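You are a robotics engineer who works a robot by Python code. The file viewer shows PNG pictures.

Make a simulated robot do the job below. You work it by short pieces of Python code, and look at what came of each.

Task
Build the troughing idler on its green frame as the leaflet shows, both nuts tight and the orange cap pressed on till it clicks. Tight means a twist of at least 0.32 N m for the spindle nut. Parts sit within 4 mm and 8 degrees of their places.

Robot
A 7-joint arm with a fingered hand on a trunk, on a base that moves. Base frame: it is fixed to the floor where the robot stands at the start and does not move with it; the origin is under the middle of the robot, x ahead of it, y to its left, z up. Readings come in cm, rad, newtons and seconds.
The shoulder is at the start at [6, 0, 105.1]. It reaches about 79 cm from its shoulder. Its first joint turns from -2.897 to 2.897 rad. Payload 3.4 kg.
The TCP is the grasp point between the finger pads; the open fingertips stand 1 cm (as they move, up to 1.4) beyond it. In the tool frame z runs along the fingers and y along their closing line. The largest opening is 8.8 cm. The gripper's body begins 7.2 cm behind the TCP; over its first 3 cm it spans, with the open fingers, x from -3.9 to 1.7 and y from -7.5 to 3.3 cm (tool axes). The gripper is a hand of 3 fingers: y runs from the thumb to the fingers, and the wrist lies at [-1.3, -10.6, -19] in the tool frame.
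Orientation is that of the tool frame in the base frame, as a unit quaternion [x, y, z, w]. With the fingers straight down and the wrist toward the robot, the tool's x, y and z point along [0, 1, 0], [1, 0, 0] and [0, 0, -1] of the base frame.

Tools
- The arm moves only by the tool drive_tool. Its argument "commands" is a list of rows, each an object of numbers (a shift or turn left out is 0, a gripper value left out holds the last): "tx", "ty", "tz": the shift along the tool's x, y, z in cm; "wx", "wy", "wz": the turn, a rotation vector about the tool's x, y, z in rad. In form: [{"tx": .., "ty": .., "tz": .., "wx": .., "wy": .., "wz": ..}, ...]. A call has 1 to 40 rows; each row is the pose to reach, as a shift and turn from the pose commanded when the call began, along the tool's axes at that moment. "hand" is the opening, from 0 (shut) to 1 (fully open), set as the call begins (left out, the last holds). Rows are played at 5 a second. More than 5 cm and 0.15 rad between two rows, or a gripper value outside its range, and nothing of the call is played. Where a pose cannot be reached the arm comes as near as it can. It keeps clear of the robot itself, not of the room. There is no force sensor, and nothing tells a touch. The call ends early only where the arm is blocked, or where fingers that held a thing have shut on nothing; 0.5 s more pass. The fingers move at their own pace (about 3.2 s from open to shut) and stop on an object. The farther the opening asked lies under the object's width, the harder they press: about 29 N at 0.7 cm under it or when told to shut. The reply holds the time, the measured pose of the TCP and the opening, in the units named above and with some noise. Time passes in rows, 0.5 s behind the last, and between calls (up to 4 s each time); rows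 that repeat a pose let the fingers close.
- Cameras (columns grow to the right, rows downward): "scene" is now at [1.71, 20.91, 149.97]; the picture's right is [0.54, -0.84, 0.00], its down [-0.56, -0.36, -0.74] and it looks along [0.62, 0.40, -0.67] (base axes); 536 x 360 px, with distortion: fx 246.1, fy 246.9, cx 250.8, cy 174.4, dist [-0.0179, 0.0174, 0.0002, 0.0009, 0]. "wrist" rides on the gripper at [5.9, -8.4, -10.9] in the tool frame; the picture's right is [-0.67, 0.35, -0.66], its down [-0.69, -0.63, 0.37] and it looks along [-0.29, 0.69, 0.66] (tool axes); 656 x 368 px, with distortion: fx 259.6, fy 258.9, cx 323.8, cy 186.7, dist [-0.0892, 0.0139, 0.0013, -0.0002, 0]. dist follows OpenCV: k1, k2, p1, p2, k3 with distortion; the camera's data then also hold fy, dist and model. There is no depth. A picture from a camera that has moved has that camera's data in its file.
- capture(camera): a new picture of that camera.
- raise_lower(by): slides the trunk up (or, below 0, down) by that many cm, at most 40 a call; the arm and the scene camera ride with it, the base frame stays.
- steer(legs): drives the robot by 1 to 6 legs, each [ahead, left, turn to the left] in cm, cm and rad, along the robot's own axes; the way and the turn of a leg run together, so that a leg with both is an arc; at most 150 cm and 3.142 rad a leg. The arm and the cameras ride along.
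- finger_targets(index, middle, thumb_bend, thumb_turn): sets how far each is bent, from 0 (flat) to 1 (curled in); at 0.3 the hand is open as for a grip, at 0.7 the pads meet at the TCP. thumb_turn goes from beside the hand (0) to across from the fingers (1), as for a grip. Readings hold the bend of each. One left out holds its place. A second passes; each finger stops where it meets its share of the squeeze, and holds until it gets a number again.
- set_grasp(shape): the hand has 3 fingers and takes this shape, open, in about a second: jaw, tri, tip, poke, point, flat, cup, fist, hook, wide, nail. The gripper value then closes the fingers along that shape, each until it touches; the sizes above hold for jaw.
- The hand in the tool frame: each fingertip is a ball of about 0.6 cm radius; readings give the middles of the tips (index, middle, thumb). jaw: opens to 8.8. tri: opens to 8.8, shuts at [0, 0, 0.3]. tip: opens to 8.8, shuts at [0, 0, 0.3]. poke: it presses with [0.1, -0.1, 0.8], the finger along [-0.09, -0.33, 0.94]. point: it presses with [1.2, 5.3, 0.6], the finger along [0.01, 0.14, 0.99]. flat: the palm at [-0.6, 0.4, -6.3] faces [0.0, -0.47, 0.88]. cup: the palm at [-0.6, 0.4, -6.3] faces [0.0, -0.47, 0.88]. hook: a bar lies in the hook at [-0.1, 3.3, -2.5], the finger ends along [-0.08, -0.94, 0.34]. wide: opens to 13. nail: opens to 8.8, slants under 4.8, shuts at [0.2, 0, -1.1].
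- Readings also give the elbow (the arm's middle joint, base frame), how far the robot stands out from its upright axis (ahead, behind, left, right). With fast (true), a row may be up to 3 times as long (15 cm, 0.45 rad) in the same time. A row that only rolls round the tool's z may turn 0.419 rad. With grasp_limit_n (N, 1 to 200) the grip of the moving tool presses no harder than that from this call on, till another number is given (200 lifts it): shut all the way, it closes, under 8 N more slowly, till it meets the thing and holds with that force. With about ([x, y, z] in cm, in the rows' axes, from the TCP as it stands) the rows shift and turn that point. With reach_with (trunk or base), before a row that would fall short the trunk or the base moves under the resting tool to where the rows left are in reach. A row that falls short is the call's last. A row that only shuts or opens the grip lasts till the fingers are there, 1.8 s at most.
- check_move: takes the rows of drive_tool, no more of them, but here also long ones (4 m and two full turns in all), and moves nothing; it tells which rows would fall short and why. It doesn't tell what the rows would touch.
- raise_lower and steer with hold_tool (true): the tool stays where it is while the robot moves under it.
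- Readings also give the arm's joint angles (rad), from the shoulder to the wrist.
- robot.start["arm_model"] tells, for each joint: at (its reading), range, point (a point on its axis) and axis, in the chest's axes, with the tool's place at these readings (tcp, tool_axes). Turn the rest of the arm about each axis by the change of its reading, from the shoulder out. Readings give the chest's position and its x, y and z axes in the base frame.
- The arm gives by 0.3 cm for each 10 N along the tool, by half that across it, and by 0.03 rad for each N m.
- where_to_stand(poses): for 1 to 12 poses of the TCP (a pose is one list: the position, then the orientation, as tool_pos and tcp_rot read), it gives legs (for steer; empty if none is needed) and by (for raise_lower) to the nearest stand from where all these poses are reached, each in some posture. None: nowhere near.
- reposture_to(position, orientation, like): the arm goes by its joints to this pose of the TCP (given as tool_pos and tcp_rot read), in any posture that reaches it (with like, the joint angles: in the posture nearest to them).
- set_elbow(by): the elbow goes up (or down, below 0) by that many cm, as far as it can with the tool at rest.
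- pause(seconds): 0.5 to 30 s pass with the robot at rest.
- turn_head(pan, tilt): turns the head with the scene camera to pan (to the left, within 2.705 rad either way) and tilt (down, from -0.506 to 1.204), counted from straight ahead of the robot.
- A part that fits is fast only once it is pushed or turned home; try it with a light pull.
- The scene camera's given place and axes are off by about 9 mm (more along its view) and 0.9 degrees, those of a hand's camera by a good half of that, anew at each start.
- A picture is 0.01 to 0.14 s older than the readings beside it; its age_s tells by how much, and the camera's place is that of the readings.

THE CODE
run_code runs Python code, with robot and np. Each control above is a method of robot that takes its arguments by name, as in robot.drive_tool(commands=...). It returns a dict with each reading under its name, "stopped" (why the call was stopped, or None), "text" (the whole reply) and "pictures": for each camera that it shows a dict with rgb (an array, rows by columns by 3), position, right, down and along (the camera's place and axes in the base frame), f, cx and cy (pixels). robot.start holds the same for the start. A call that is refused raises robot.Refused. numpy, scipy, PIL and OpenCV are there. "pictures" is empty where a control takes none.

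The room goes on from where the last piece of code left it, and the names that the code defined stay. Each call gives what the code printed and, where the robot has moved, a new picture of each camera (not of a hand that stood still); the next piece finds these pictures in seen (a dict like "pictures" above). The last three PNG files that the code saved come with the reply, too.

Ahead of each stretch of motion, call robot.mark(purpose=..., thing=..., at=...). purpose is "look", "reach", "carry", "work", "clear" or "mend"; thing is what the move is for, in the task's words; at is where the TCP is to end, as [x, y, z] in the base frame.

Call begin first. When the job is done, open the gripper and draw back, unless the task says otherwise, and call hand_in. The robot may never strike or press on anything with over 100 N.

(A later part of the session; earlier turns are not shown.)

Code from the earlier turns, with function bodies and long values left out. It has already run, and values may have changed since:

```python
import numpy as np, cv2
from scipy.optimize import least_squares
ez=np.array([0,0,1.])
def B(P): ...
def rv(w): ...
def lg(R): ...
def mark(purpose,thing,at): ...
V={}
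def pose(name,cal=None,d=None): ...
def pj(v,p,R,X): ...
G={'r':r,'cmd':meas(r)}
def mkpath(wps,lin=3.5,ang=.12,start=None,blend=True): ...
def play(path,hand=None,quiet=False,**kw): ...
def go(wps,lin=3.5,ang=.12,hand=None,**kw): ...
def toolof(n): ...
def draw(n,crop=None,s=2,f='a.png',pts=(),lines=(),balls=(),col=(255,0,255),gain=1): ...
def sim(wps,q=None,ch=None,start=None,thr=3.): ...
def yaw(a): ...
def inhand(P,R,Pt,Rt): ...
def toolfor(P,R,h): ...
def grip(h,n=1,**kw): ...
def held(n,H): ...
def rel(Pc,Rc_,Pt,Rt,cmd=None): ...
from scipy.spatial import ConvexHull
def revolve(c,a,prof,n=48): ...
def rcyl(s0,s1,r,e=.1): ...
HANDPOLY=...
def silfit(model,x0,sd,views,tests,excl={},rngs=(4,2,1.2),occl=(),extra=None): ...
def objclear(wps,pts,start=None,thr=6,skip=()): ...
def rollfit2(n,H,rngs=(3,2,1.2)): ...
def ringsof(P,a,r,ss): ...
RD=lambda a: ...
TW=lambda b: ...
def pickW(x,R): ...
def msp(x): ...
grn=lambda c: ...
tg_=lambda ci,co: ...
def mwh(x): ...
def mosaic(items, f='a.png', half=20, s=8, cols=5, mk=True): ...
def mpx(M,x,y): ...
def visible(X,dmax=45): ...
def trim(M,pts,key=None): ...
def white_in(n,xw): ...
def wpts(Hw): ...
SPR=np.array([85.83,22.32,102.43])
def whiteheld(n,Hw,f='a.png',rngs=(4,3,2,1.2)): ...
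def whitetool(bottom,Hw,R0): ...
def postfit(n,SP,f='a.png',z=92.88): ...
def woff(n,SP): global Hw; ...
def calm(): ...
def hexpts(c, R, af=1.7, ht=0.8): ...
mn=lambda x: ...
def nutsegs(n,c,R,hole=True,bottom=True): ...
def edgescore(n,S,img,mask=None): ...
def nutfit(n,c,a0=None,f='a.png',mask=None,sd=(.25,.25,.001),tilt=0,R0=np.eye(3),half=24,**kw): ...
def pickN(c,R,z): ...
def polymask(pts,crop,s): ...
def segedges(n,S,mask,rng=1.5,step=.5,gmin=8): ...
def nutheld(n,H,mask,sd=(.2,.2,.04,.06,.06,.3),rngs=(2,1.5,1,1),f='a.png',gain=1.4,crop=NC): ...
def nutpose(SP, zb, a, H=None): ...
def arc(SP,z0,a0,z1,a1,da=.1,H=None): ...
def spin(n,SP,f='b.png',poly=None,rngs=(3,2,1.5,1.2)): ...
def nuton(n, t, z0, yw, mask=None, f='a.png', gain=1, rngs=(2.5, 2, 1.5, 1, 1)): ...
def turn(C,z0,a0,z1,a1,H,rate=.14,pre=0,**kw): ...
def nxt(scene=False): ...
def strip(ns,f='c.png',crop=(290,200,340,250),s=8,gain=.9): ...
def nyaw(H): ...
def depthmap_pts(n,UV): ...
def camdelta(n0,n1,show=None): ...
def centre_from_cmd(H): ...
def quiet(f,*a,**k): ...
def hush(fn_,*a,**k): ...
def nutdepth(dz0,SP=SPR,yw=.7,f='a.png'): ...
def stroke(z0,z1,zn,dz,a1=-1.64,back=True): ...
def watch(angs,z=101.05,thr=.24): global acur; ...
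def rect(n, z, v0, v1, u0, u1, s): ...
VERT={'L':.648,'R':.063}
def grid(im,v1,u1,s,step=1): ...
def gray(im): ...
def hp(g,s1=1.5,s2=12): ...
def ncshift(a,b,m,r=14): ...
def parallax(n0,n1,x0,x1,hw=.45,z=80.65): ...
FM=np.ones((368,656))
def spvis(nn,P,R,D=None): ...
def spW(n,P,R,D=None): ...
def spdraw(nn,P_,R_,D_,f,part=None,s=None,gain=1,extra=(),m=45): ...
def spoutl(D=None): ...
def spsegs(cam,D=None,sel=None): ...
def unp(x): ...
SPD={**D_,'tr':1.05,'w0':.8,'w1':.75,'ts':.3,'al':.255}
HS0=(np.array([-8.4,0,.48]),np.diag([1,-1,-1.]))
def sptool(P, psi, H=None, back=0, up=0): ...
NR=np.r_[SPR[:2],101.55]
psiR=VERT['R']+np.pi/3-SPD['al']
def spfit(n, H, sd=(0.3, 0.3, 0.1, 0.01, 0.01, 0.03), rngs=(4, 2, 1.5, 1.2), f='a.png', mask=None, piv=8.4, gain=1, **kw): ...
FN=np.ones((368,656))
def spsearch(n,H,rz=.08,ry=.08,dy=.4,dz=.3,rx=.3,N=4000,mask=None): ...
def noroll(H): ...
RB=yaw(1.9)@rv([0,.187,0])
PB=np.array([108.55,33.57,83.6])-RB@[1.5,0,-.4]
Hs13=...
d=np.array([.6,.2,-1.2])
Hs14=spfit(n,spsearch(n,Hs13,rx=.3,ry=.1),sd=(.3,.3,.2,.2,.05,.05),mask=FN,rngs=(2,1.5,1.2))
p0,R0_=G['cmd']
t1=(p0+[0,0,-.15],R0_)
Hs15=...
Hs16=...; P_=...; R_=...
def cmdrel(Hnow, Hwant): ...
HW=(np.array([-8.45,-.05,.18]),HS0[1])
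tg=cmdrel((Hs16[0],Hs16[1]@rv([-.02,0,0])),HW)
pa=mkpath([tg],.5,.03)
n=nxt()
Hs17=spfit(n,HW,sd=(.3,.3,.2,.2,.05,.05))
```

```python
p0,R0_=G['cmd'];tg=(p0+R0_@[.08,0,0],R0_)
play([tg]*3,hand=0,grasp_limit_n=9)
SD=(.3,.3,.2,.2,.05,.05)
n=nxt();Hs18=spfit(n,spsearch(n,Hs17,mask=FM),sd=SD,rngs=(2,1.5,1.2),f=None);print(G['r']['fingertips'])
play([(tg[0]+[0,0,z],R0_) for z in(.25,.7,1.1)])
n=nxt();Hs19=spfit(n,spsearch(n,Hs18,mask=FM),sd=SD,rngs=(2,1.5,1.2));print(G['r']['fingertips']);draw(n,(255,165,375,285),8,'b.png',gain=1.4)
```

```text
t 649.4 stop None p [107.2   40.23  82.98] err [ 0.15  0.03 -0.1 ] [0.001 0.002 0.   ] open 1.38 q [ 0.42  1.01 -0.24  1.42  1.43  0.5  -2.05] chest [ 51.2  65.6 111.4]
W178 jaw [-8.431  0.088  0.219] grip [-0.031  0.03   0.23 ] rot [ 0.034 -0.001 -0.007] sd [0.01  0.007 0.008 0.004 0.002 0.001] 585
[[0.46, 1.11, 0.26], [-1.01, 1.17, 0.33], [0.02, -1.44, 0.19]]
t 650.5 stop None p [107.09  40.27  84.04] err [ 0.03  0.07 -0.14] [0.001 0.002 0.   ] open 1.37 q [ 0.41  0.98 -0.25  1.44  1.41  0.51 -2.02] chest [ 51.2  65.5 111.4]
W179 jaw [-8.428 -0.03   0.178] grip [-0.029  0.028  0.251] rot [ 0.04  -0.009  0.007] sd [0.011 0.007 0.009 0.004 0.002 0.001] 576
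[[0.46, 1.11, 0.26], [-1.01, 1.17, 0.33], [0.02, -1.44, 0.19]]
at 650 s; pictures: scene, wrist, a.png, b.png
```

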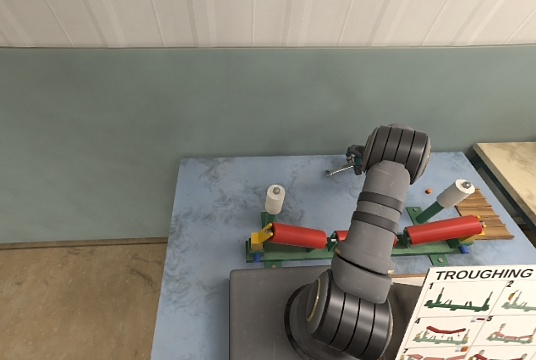

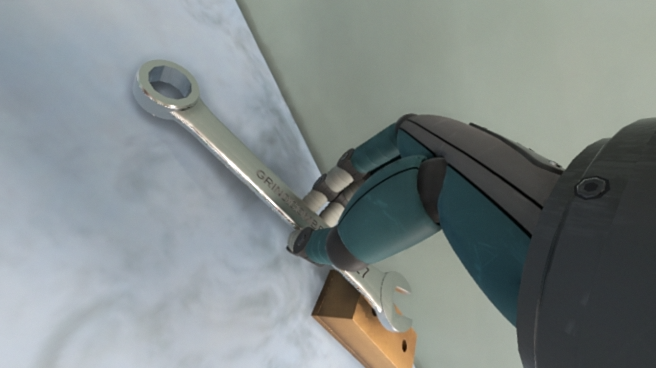

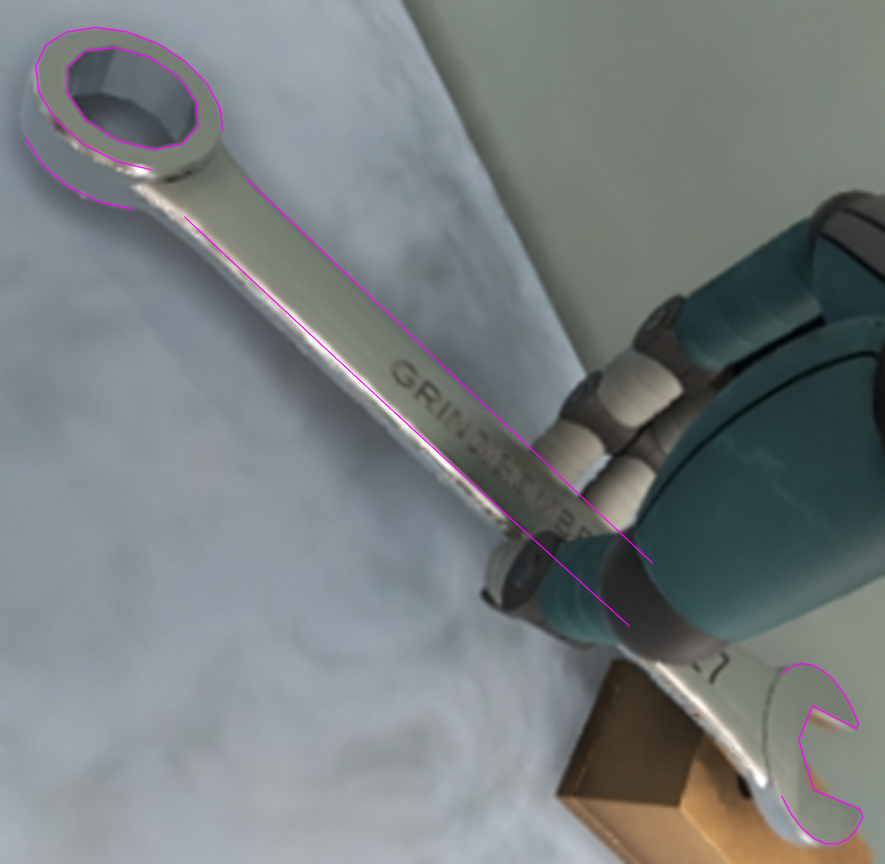

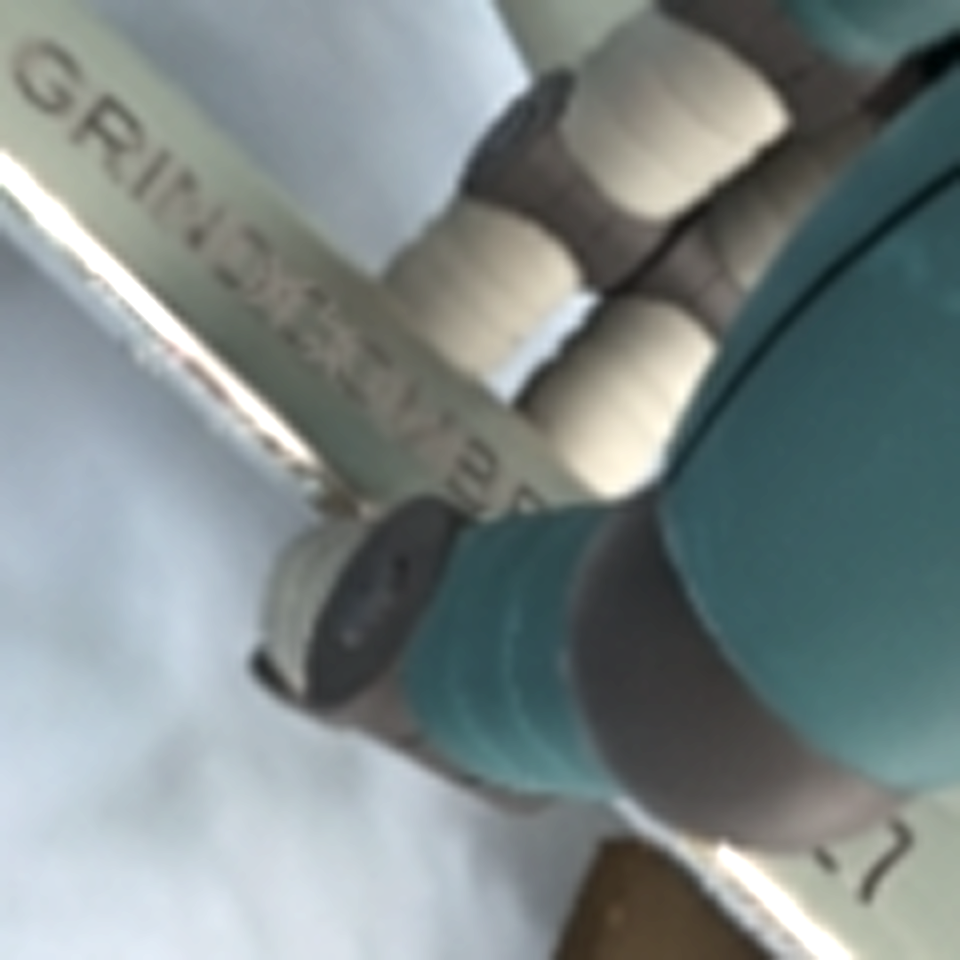

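```python
grip(0,2,grasp_limit_n=14)
n=nxt();Hs20=spfit(n,spsearch(n,Hs19,mask=FM),sd=SD,rngs=(2,1.5,1.2));print(G['r']['fingertips'])
```

```text
t 651.0 stop None p [107.09  40.26  84.05] err [ 0.04  0.06 -0.13] [0.001 0.002 0.   ] open 1.22 q [ 0.41  0.98 -0.26  1.44  1.41  0.51 -2.02] chest [ 51.2  65.5 111.4]
W180 jaw [-8.393  0.576  0.214] grip [-0.013  0.002  0.251] rot [ 0.029 -0.005 -0.068] sd [0.009 0.008 0.009 0.004 0.001 0.001] 561
[[0.58, 1.06, 0.28], [-0.89, 1.21, 0.29], [-0.12, -1.44, 0.19]]
at 651 s; pictures: scene, wrist, a.png
```

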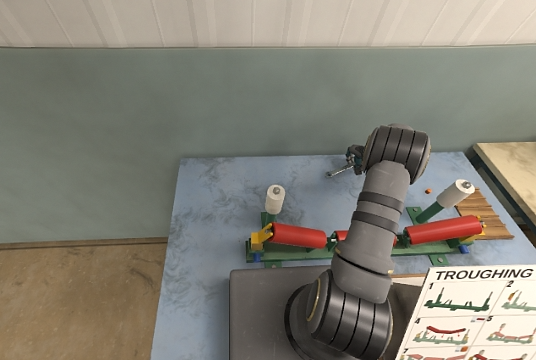

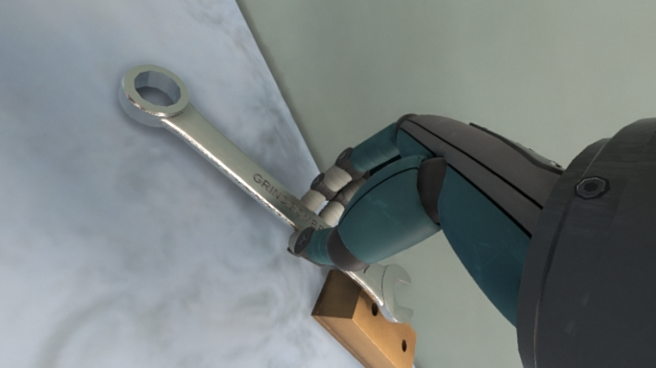

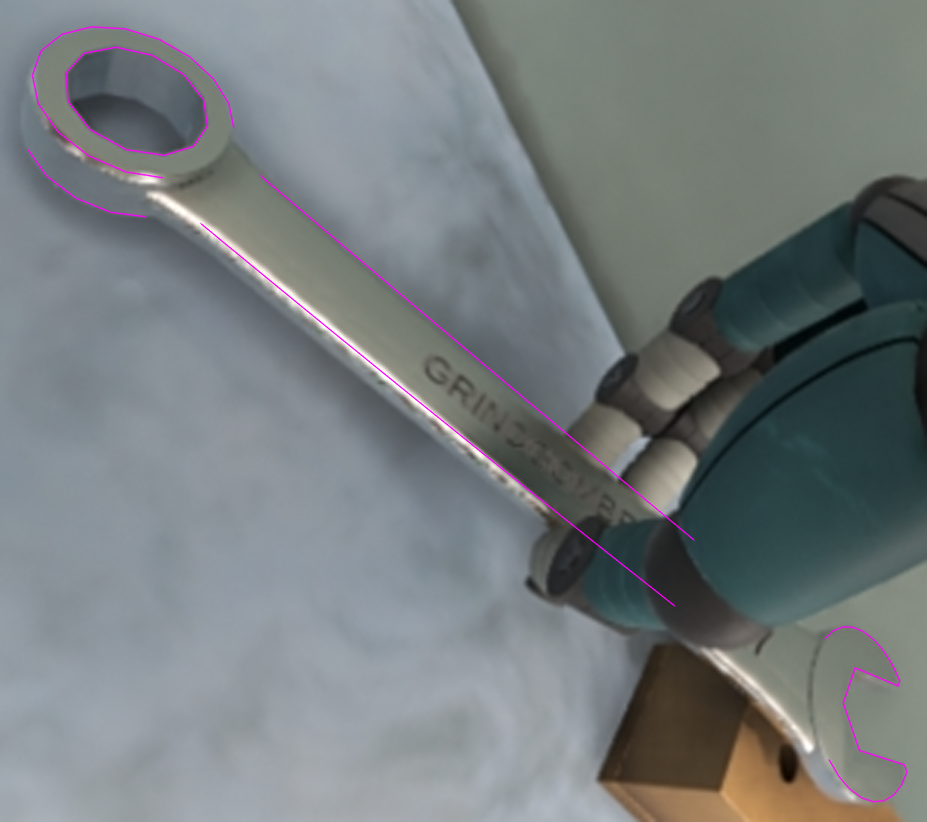

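```python
n=nxt();Hs21=spfit(n,Hs20,sd=SD,rngs=(4,2,1.5,1.2),f=None)
mark('carry','spanner',sptool(NR,psiR,Hs21)[0])
wA=sptool([96,30,86.],1.4,Hs21);wB=sptool(NR,psiR,Hs21,back=7,up=-2);wC=sptool(NR,psiR,Hs21,back=5.3,up=.4)
sim([wA,wB,wC,sptool(NR,psiR,Hs21),sptool(NR,psiR-.3,Hs21)],thr=6)
pts=[Hs21[0]+Hs21[1]@np.array(p) for p in[[-1.4,.6,-.4],[-1.1,-1.3,-.4],[0,1.9,-.4],[.4,-1.9,-.4],[2,1.2,-.4],[2,-1.2,-.4],[19.7,0,-.5]]]
p0,R0_=G['cmd'];w0=(p0+[-1,0,1.3],R0_)
print(objclear([w0,wA,wB,wC],pts))
go([w0,wA],lin=1.8,ang=.08)
n=nxt();Hs22=spfit(n,spsearch(n,Hs21,mask=FM,N=1500),sd=SD,rngs=(2,1.5,1.2));print(G['r']['fingertips'])
```

```text
W181 jaw [-8.393  0.573  0.21 ] grip [-0.013 -0.004  0.245] rot [ 0.027 -0.005 -0.069] sd [0.009 0.007 0.009 0.004 0.001 0.001] 576
0 [97.4 38.3 86.2] [ 0.53  0.71 -0.23  1.88  1.76  0.42 -2.05] sw -0.15 dq 0.06  {'table': (3.3, 'ttip'), 'wall': (4.5, 'pip'), 'holder': (6.0, 'ftip')}
1 [94.5 34.9 99.8] [-0.05  0.41 -0.86  1.96  0.85  0.3  -0.61] sw -0.31 dq 0.20  {'table': (5.9, 'ttip')}
2 [ 93.7  33.4 102.2] [-0.06  0.39 -0.93  1.92  0.79  0.38 -0.58] sw -0.32 dq 0.04  {}
3 [ 91.3  28.7 101.8] [ 0.2   0.44 -0.81  1.84  0.92  0.44 -0.79] sw -0.32 dq 0.07  {'spR': (5.6, 'ftip')}
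4 [ 93.   26.8 101.8] [-0.    0.66 -1.05  1.72  0.81  0.48 -0.27] sw -0.57 dq 0.11  {'spR': (5.5, 'ftip')}
{'table': 1.6, 'wall': 4.9, 'holder': 1.7, 'spR': 1.9}
t 653.5 stop None p [97.45 38.26 86.29] err [ 0.02 -0.03  0.04] [-0.     0.004 -0.004] open 1.22 q [ 0.5   0.72 -0.26  1.87  1.75  0.43 -2.02] chest [ 51.2  65.5 111.4]
W182 jaw [-8.411  0.38   0.184] grip [-0.02   0.001  0.257] rot [ 0.017 -0.009 -0.045] sd [0.01  0.007 0.009 0.004 0.002 0.001] 645
[[0.58, 1.06, 0.28], [-0.97, 1.27, 0.26], [0.02, -1.41, 0.21]]
at 654 s; pictures: scene, wrist, a.png
```

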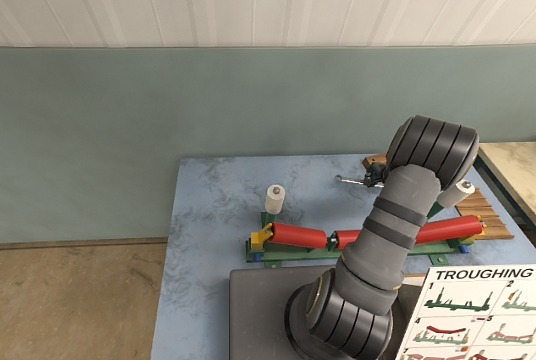

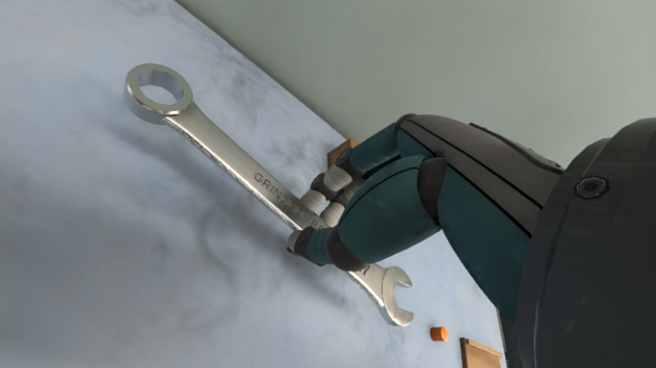

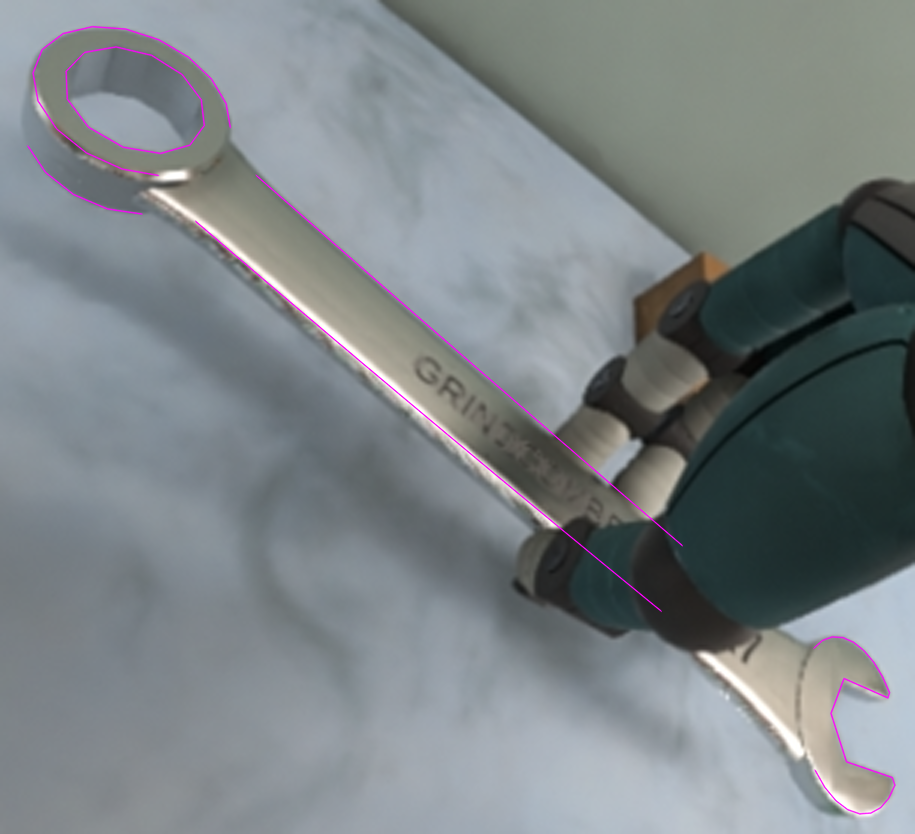

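```python
wB=sptool(NR,psiR,Hs22,back=7,up=-1.5);wC=sptool(NR,psiR,Hs22,back=4.8,up=.4)
go([wB,wC],lin=1.8,ang=.07)
n=nxt();Hs23=spfit(n,spsearch(n,Hs22,mask=FM,N=1500),sd=SD,rngs=(2,1.5,1.2),f=None);print(G['r']['fingertips'])
JC=(360,245,500,365)
def jdraw(n,H,c=None,a=None,f='a.png',gain=1,s=8,crop=None):
    L=list(spW(n,*held(n,H))) if H is not None else []
    if c is not None: L+=nutsegs(n,c,yaw(a),hole=False)+ringsof(c+[0,0,.5],ez,.5,(0,))+ringsof(c-[0,0,.98],ez,2.25,(0,))
    draw(n,crop or JC,s,f,lines=L,gain=gain)
jdraw(n,Hs23,np.r_[SPR[:2],102.],VERT['R']+np.pi/6)
```

```text
t 656.3 stop None p [ 93.53  32.99 102.23] err [0.05 0.01 0.02] [-0.001  0.003  0.   ] open 1.28 q [ 0.    0.4  -0.89  1.89  0.81  0.41 -0.62] chest [ 51.2  65.6 111.4]
W183 jaw [-8.368 -0.166  0.033] grip [0.027 0.011 0.25 ] rot [ 0.024 -0.026  0.021] sd [0.013 0.008 0.01  0.005 0.002 0.002] 533
[[0.47, 1.06, 0.33], [-0.94, 1.06, 0.3], [0.04, -1.44, 0.16]]
at 656 s; pictures: scene, wrist, a.png
```

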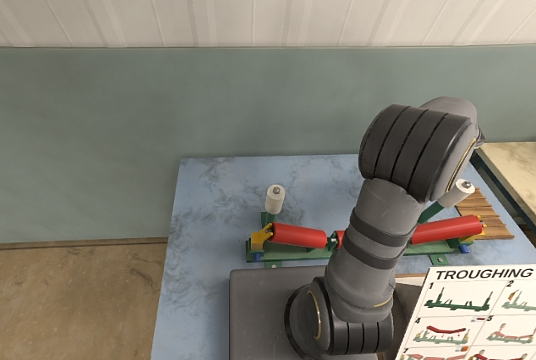

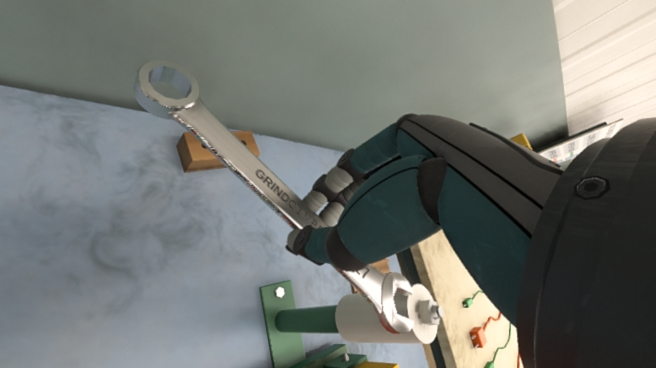

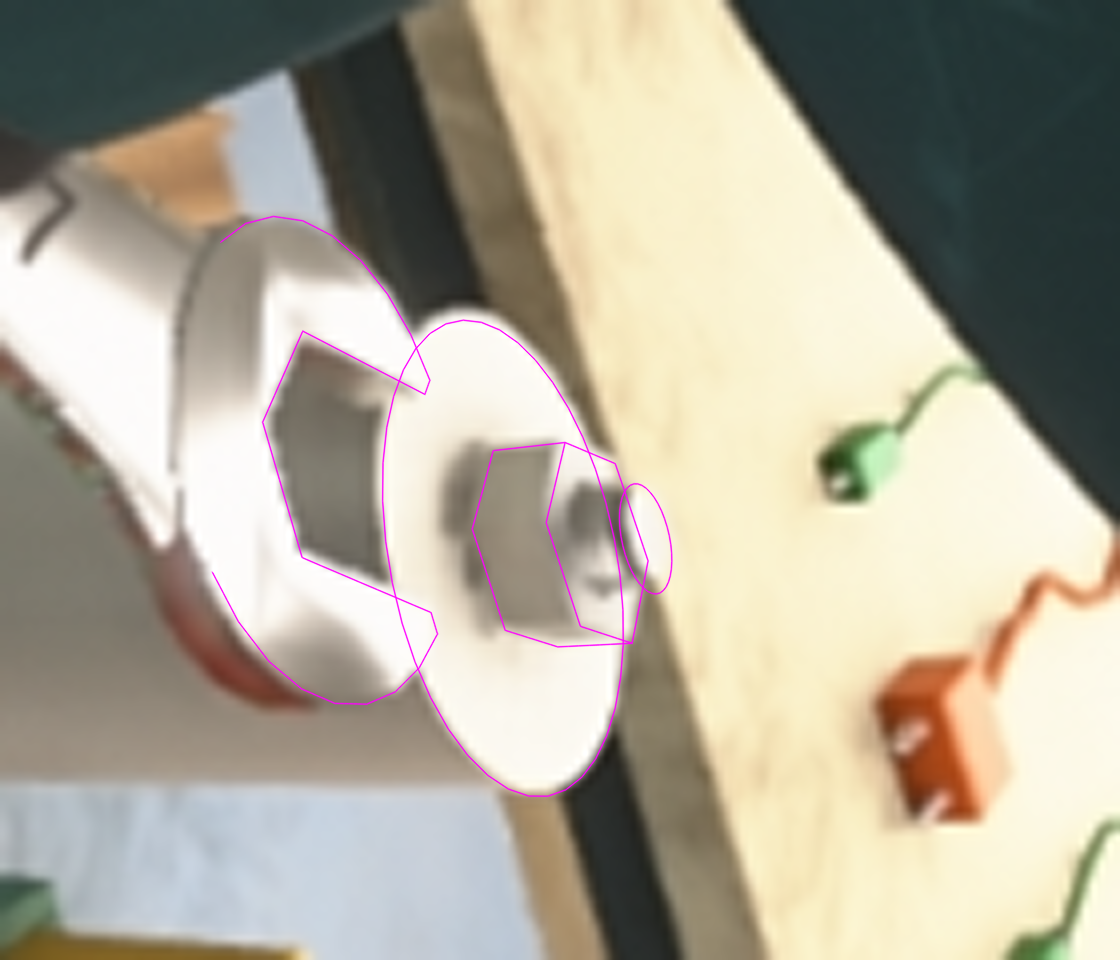

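```python
def sppoly(n,H,pad=.12):
    c,R=held(n,H);out=[]
    hd=spoutl()[0][0];neck=np.array([[1.5,1.4],[6,.9],[6,-.9],[1.5,-1.4]]);k=len(hd)//2
    for P in (np.vstack([hd[:k],[1.5,.6]]),np.vstack([hd[k+1:],[1.5,-.3]]),np.vstack([hd[[0,k,-1]],neck])):
        X=np.vstack([np.c_[P,np.full(len(P),z)] for z in(-.375-pad,.375+pad)])@R.T+c;U=pj(V[n],*pose(n),X);U=np.vstack([U+d for d in[(1.5,0),(-1.5,0),(0,1.5),(0,-1.5)]]);out.append(U[ConvexHull(U).vertices].tolist())
    return out
def nutloc(n,SP,H,a0,f='b.png',sda=.05,gain=1,s=14):
    ex=sppoly(n,H)+[HANDPOLY]
    m=lambda x:[revolve(x[:3],ez,rcyl(-8.05,0,2.25,.06)),revolve(x[:3],ez,[(0,2.22)])]
    x=hush(silfit,m,np.r_[SP[:2],101.03],(.15,.15,.1),[n],[None,None],{n:ex},rngs=(3,2,1.5,1.2));c0=x+[0,0,.97]
    mk=np.ones((368,656));[cv2.fillPoly(mk,[np.int32(np.round(P))],0) for P in ex]
    U=pj(V[n],*pose(n),np.vstack(ringsof(c0,ez,.55,(0,.55))));cv2.fillConvexPoly(mk,np.int32(np.round(U[ConvexHull(U).vertices])),0)
    y=np.zeros(4);sd=np.array([.05,.05,.04,sda]);cp,cR=pose(n)
    def segs(c,R):
        P=hexpts(c,R);fr=[((P[i]+P[(i+1)%6])/2-c)@(cp-P[i])>0 for i in range(6)]
        return np.array(nutsegs(n,c,R,hole=False)+[(P[i],P[6+i]) for i in range(6) if fr[i] and fr[i-1]])
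    for rg in(2,1.5,1):
        c,R=c0+y[:3],yaw(a0+y[3]);S=segs(c,R);Sl=(S-c)@R;E=segedges(n,S,mk,rg,.5,8)
        if len(E)<5: break
        K=np.array([e[0] for e in E]);Q=np.array([e[1] for e in E])
        def res_(y):
            W_=Sl@yaw(a0+y[3]).T+c0+y[:3];A=pj(V[n],cp,cR,W_[K,0]);B_=pj(V[n],cp,cR,W_[K,1]);d=B_-A;d/=np.linalg.norm(d,axis=1)[:,None]
            return np.r_[((Q-A)[:,0]*d[:,1]-(Q-A)[:,1]*d[:,0])/1.2,y/sd]
        y=least_squares(res_,y,loss='soft_l1').x
    c=c0+y[:3];a=a0+y[3];P_,R_=held(n,H);Rs=R_@yaw(SPD['al']);d=Rs.T@(c-P_)-[0,0,.375];d0=Rs.T@(c0-P_)-[0,0,.375]
    da=(a+np.pi/6-np.arctan2(Rs[1,0],Rs[0,0])+np.pi/6)%(np.pi/3)-np.pi/6
    print(n,'roller',x,'nut off',y,len(E),'\n  nut in slot frame',d,'(roller:',d0,') yaw diff %.3f'%da,'tilt',Rs[2,:2])
    if f:
        uv=pj(V[n],cp,cR,c)[0].astype(int);crop=(uv[0]-50,min(uv[1]-38,292),uv[0]+26,min(uv[1]+38,368));jdraw(n,H,c,a,f,gain,s,crop)
    return c,a,d,da
cN,aN,d,da=nutloc(n,SPR,Hs23,VERT['R']+np.pi/6,sda=.01)
```

```text
W183 roller [ 85.952  22.438 101.136] nut off [-0.039  0.032 -0.043  0.009] 166 
  nut in slot frame [-4.908 -0.647 -0.488] (roller: [-4.917 -0.696 -0.445] ) yaw diff 0.073 tilt [-0.017  0.014]
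at 656 s; pictures: b.png
```

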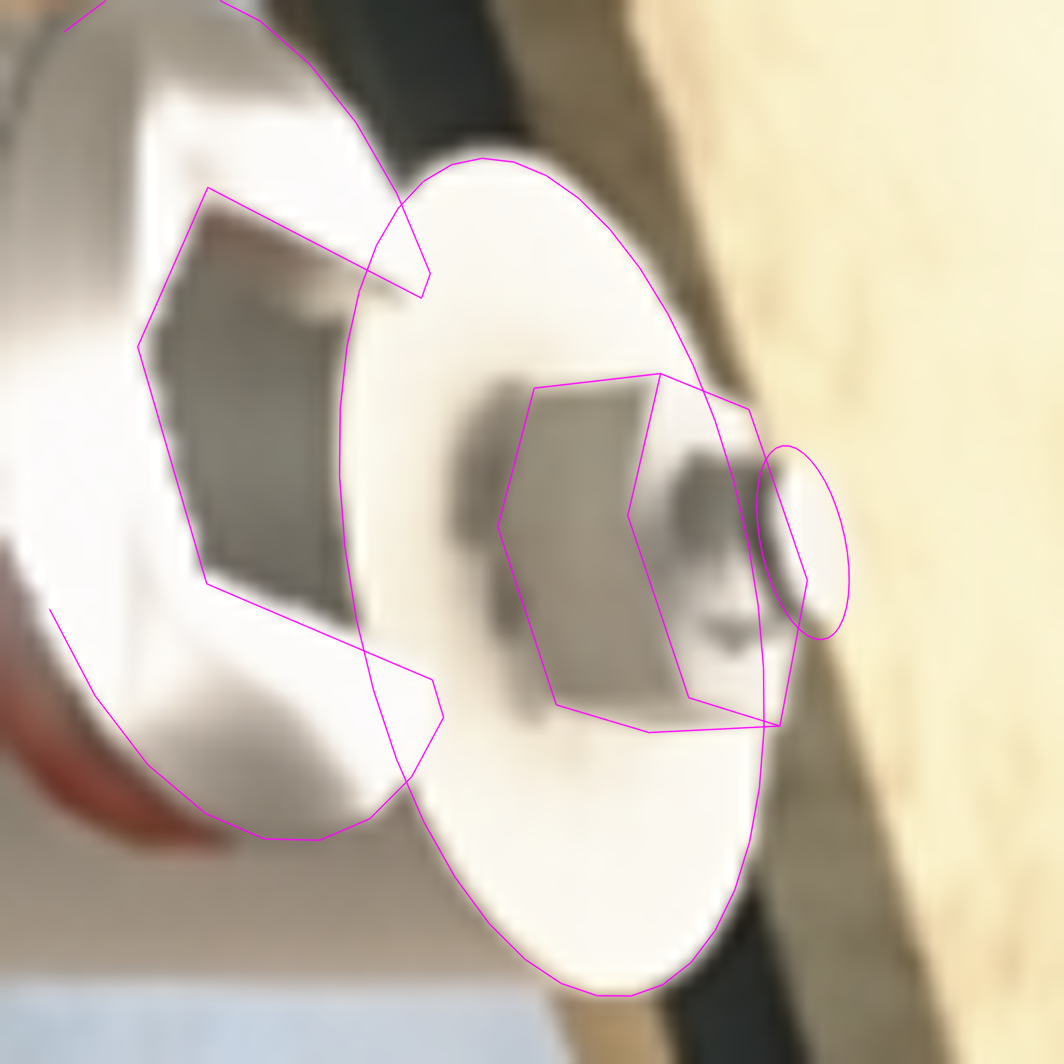

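```python
def spto(n,H,c,vert,back,up=.05,side=0,lin=.45,ang=.02,level=1.):
    P_,R_=held(n,H);psi=np.arctan2(R_[1,0],R_[0,0]);psi+=(vert-SPD['al']-psi+np.pi/6)%(np.pi/3)-np.pi/6
    Rt=yaw(psi);e=lg(Rt@R_.T);e[:2]*=level;Rt=rv(e)@R_
    tg=rel(P_,R_,c+[0,0,-.375]+yaw(psi+SPD['al'])@[back,side,up],Rt,cmd=toolof(n));pm,Rm=toolof(n);pc,Rc_=V[n]['cmd']
    tg=(tg[0]+pc-pm,tg[1]@Rm.T@Rc_);return go([tg],lin=lin,ang=ang)
def splook(SP,H,vert,sda=.01,**kw):
    n=nxt();H=spfit(n,spsearch(n,H,mask=FM,N=800,rx=.1,ry=.05,dz=.1,dy=.3),sd=SD,rngs=(2,1.5,1.2),f=None);print(G['r']['fingertips'])
    return (n,H)+nutloc(n,SP,H,vert+np.pi/6,sda=sda,**kw)
spto(n,Hs23,cN,VERT['R'],2.3,.12)
n,Hs,cN,aN,d,da=splook(SPR,Hs23,VERT['R'])
```

```text
t 658.1 stop None p [ 92.16  30.96 102.  ] err [-0.04  0.13 -0.08] [0.001 0.002 0.   ] open 1.28 q [ 0.2   0.39 -0.76  1.87  0.94  0.45 -0.87] chest [ 51.2  65.5 111.4]
W184 jaw [-8.45   0.185  0.093] grip [-0.053  0.005  0.236] rot [ 0.026 -0.017 -0.021] sd [0.01  0.007 0.008 0.004 0.002 0.001] 627
[[0.47, 1.06, 0.33], [-0.94, 1.06, 0.3], [-0.11, -1.46, 0.19]]
W184 roller [ 85.91   22.373 101.04 ] nut off [-0.02   0.045 -0.032  0.005] 141 
  nut in slot frame [-2.247  0.279  0.   ] (roller: [-2.279  0.243  0.032] ) yaw diff -0.037 tilt [ 0.011 -0.005]
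at 658 s; pictures: scene, wrist, b.png
```

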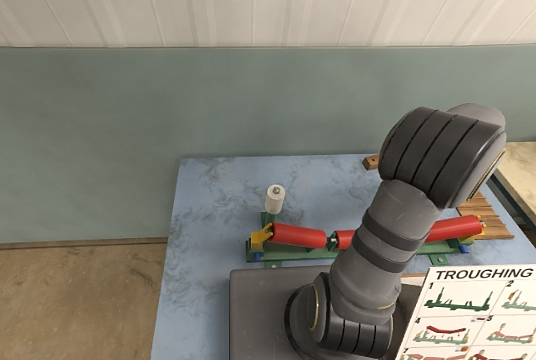

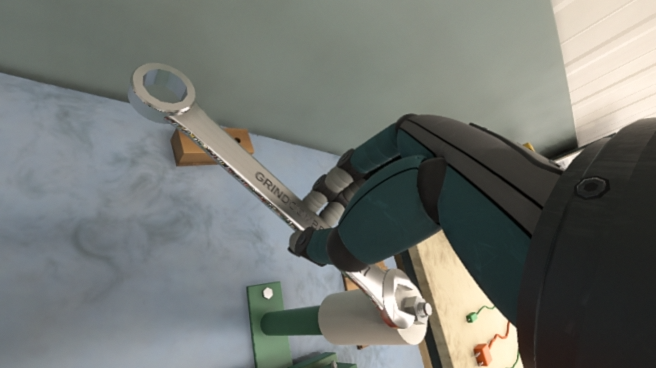

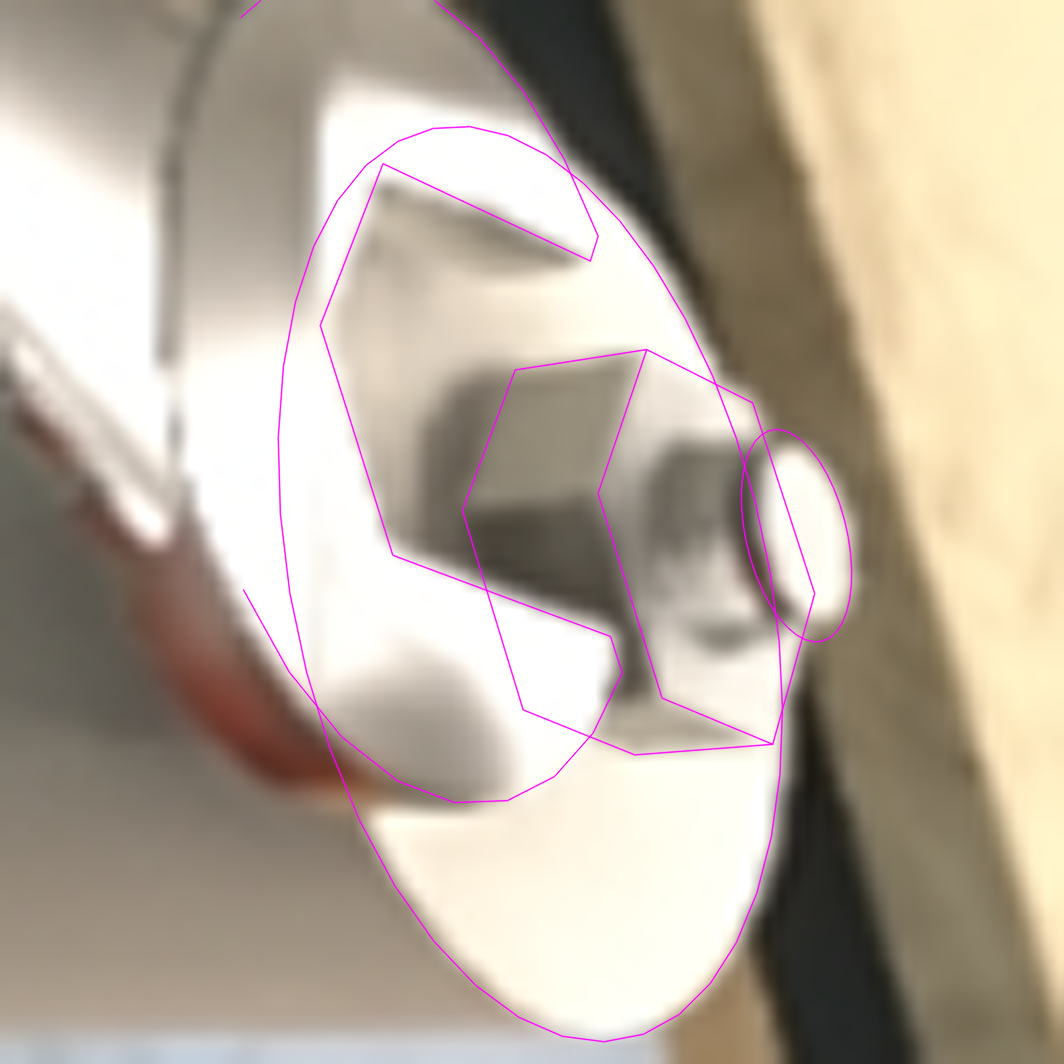

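```python
def spshift(n,H,d,back,up=.03,rows_=3):
    P_,R_=held(n,H);Rs=R_@yaw(SPD['al']);mv=Rs@(d+[back,0,up]);p0,R0_=G['cmd']
    ks={1:[1],2:[.6,1],3:[.35,.8,1],4:[.2,.55,.85,1],5:[.15,.4,.65,.88,1]}[rows_];return play([(p0+mv*k,R0_) for k in ks])
spshift(n,Hs,d,2.0,rows_=2)
n,Hs,cN,aN,d,da=splook(SPR,Hs,VERT['R'])
```

```text
t 658.9 stop None p [ 91.74  30.85 101.96] err [-0.1   0.13 -0.15] [-0.003  0.003  0.   ] open 1.28 q [ 0.22  0.38 -0.75  1.88  0.95  0.45 -0.89] chest [ 51.2  65.5 111.4]
W185 jaw [-8.452  0.178  0.086] grip [-0.055 -0.002  0.233] rot [ 0.027 -0.018 -0.021] sd [0.011 0.008 0.009 0.004 0.002 0.001] 625
[[0.47, 1.06, 0.33], [-0.94, 1.06, 0.3], [-0.11, -1.46, 0.19]]
W185 roller [ 85.854  22.382 101.072] nut off [-0.011  0.048 -0.035 -0.001] 115 
  nut in slot frame [-1.861 -0.067  0.01 ] (roller: [-1.9   -0.096  0.045] ) yaw diff -0.043 tilt [ 0.009 -0.002]
at 659 s; pictures: scene, wrist, b.png
```

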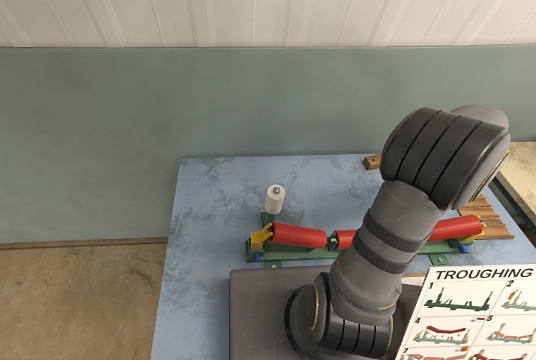

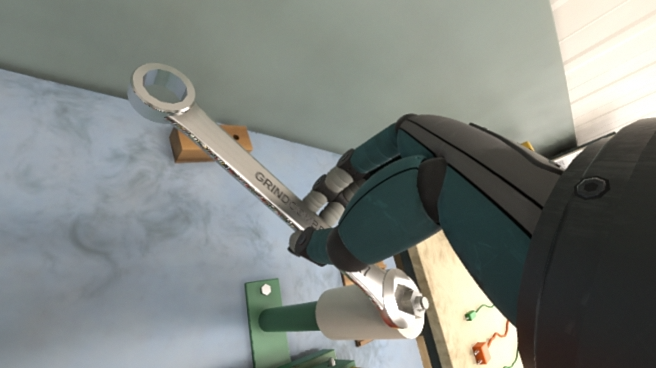

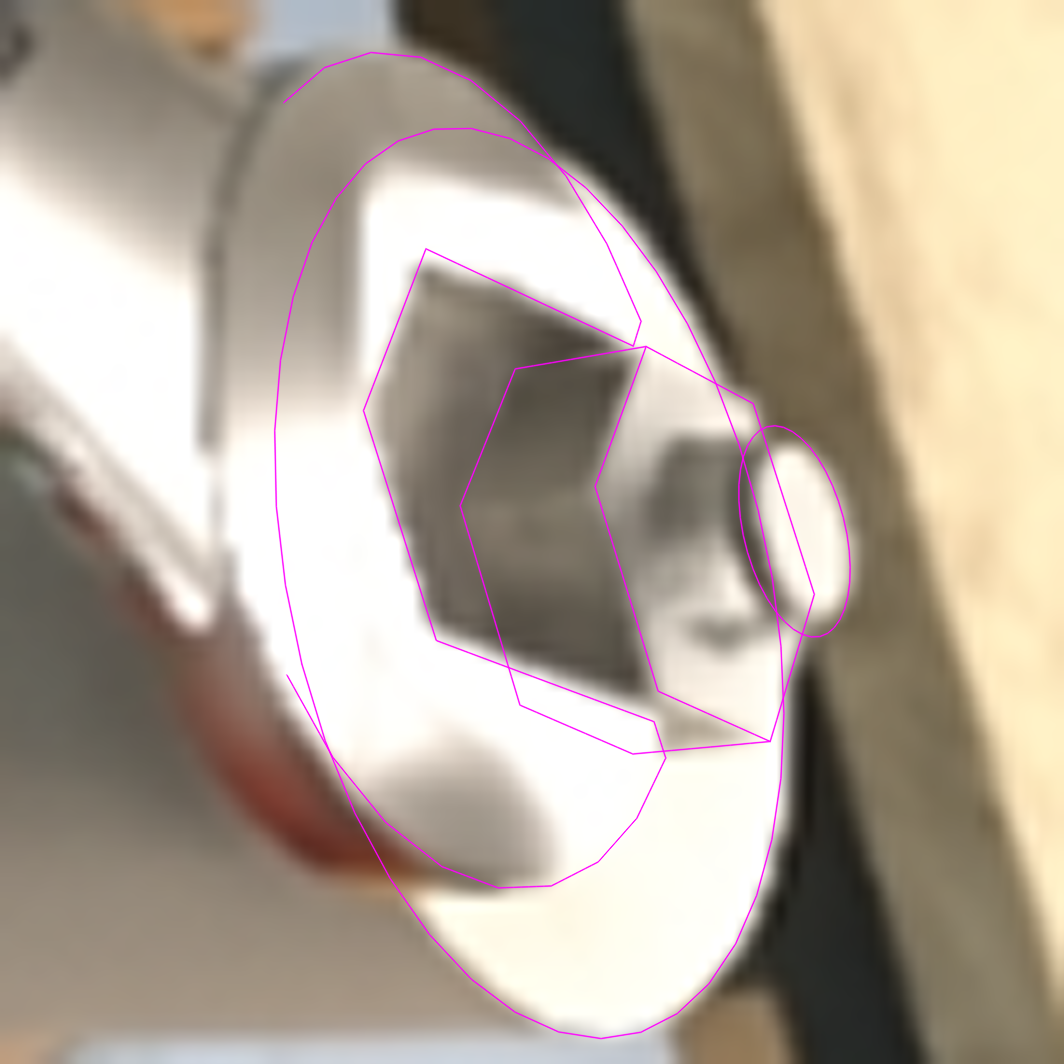

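```python
def spmove(n,H,steps,piv=0.):
    # steps: (along, side, up, yaw) in the slot frame; yaw about the point piv along the slot
    P_,R_=held(n,H);Rs=yaw(np.arctan2(R_[1,0],R_[0,0])+SPD['al']);p0,R0_=G['cmd'];c=P_+Rs@[piv,0,0]+p0-toolof(n)[0]
    return play([(c+yaw(s[3])@(p0-c)+Rs@np.array(s[:3],float),yaw(s[3])@R0_) for s in steps])
spmove(n,Hs,[(0,-.07,0,-.01),(-.08,-.075,0,-.02),(-.3,-.07,0,-.03),(-.5,-.06,0,-.035)],piv=-1.35)
n,Hs,cN,aN,d,da=splook(SPR,Hs,VERT['R'])
```

```text
t 660.2 stop None p [ 92.01  30.15 102.01] err [ 0.04  0.12 -0.1 ] [ 0.003 -0.    -0.002] open 1.28 q [ 0.21  0.4  -0.77  1.86  0.94  0.45 -0.84] chest [ 51.2  65.5 111.4]
W186 jaw [-8.434  0.064  0.066] grip [-0.036  0.004  0.241] rot [ 0.025 -0.021 -0.007] sd [0.011 0.008 0.009 0.004 0.002 0.001] 656
[[0.47, 1.06, 0.33], [-0.94, 1.06, 0.3], [0.05, -1.38, 0.13]]
W186 roller [ 85.893  22.39  101.143] nut off [-0.02   0.066 -0.027  0.001] 81 
  nut in slot frame [-1.555 -0.081 -0.039] (roller: [-1.605 -0.129 -0.012] ) yaw diff 0.010 tilt [ 0.007 -0.005]
at 660 s; pictures: scene, wrist, b.png
```

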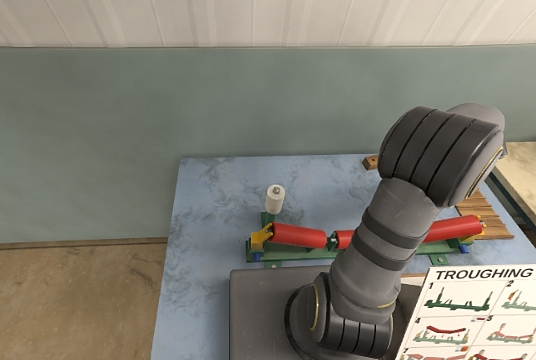

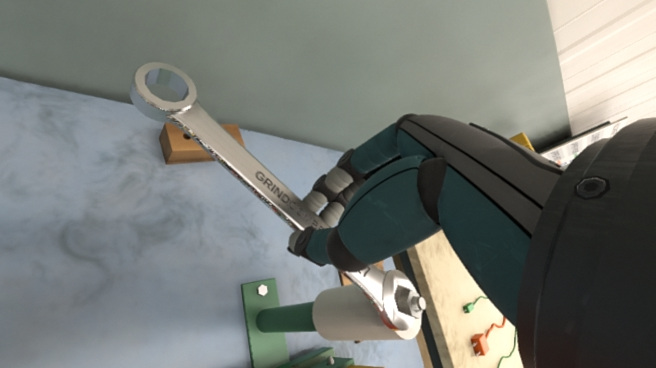

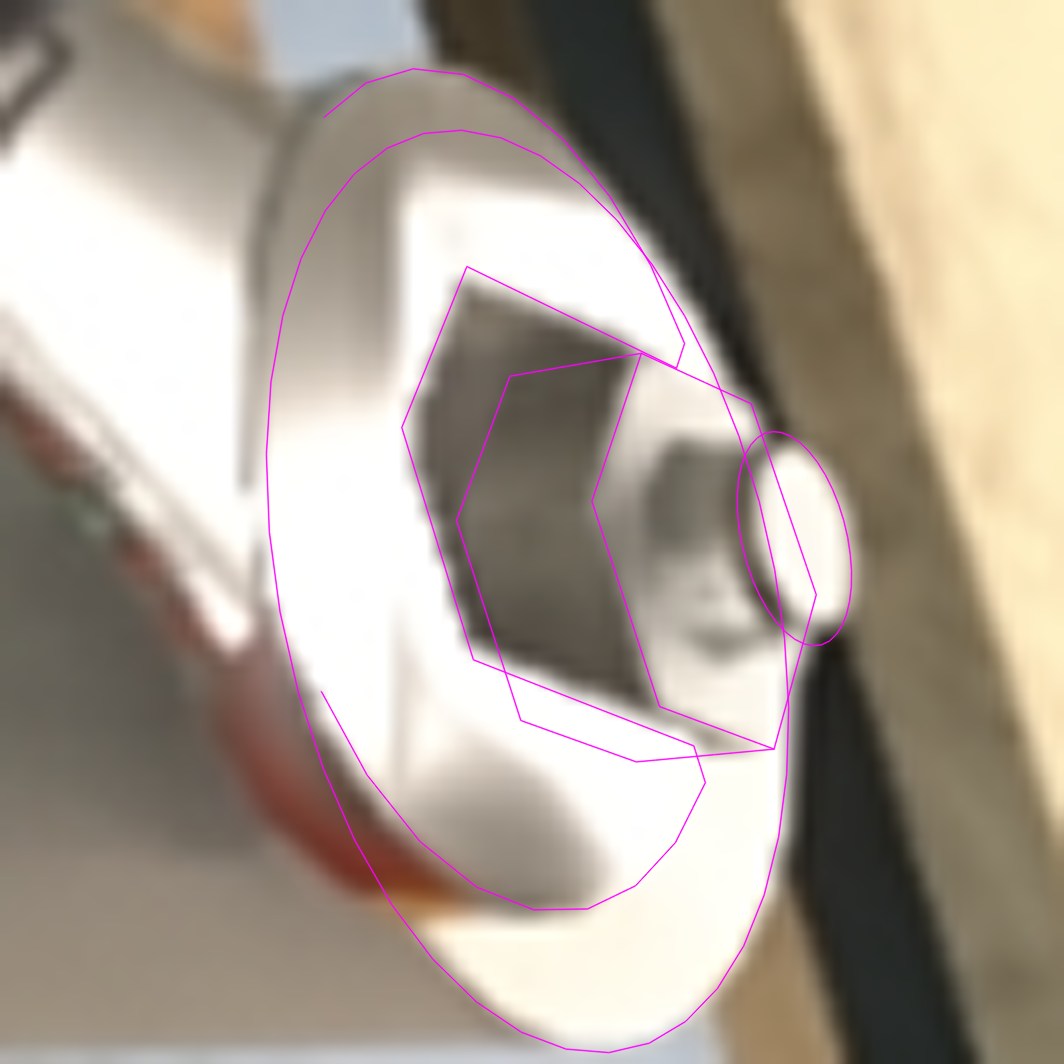

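```python
spmove(n,Hs,[(-.15,-.02,0,0),(-.45,-.03,0,0),(-.65,-.03,-.02,0)])
n,Hs,cN,aN,d,da=splook(SPR,Hs,VERT['R'],f='a.png')
if d[0]>-1.15 and (Hs[0]+Hs[1]@[8.4,0,0])[0]<.08:
    k=d[0]+.12;spmove(n,Hs,[(k*j,0,0,0) for j in(.25,.6,.88,1)])
    n,Hs,cN,aN,d,da=splook(SPR,Hs,VERT['R'])
```

```text
t 661.2 stop None p [ 91.72  29.47 102.06] err [ 0.02  0.03 -0.03] [ 0.002 -0.    -0.001] open 1.28 q [ 0.24  0.42 -0.76  1.84  0.95  0.47 -0.86] chest [ 51.2  65.5 111.4]
W187 jaw [-8.393 -0.077  0.063] grip [0.004 0.009 0.24 ] rot [ 0.026 -0.021  0.011] sd [0.011 0.008 0.009 0.004 0.002 0.001] 634
[[0.47, 1.06, 0.33], [-0.94, 1.06, 0.3], [0.05, -1.38, 0.13]]
W187 roller [ 85.813  22.303 101.203] nut off [-0.026  0.039 -0.022  0.   ] 37 
  nut in slot frame [-0.907 -0.074 -0.055] (roller: [-0.929 -0.115 -0.034] ) yaw diff 0.024 tilt [ 0.009 -0.003]
t 662.2 stop None p [ 91.44  28.96 101.88] err [ 0.11  0.22 -0.21] [ 0.002 -0.    -0.001] open 1.26 q [ 0.26  0.43 -0.75  1.83  0.96  0.48 -0.88] chest [ 51.3  65.6 111.4]
W188 jaw [-8.345 -0.067  0.086] grip [0.053 0.008 0.249] rot [ 0.028 -0.019  0.009] sd [0.011 0.007 0.008 0.004 0.002 0.001] 645
[[0.47, 1.06, 0.33], [-0.94, 1.06, 0.3], [0.08, -1.4, 0.21]]
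W188 roller [ 85.86   22.467 101.054] nut off [-0.107  0.028 -0.012  0.001] 19 
  nut in slot frame [-0.308  0.002  0.01 ] (roller: [-0.283 -0.106  0.022] ) yaw diff 0.023 tilt [ 0.013 -0.002]
at 662 s; pictures: scene, wrist, a.png, b.png
```

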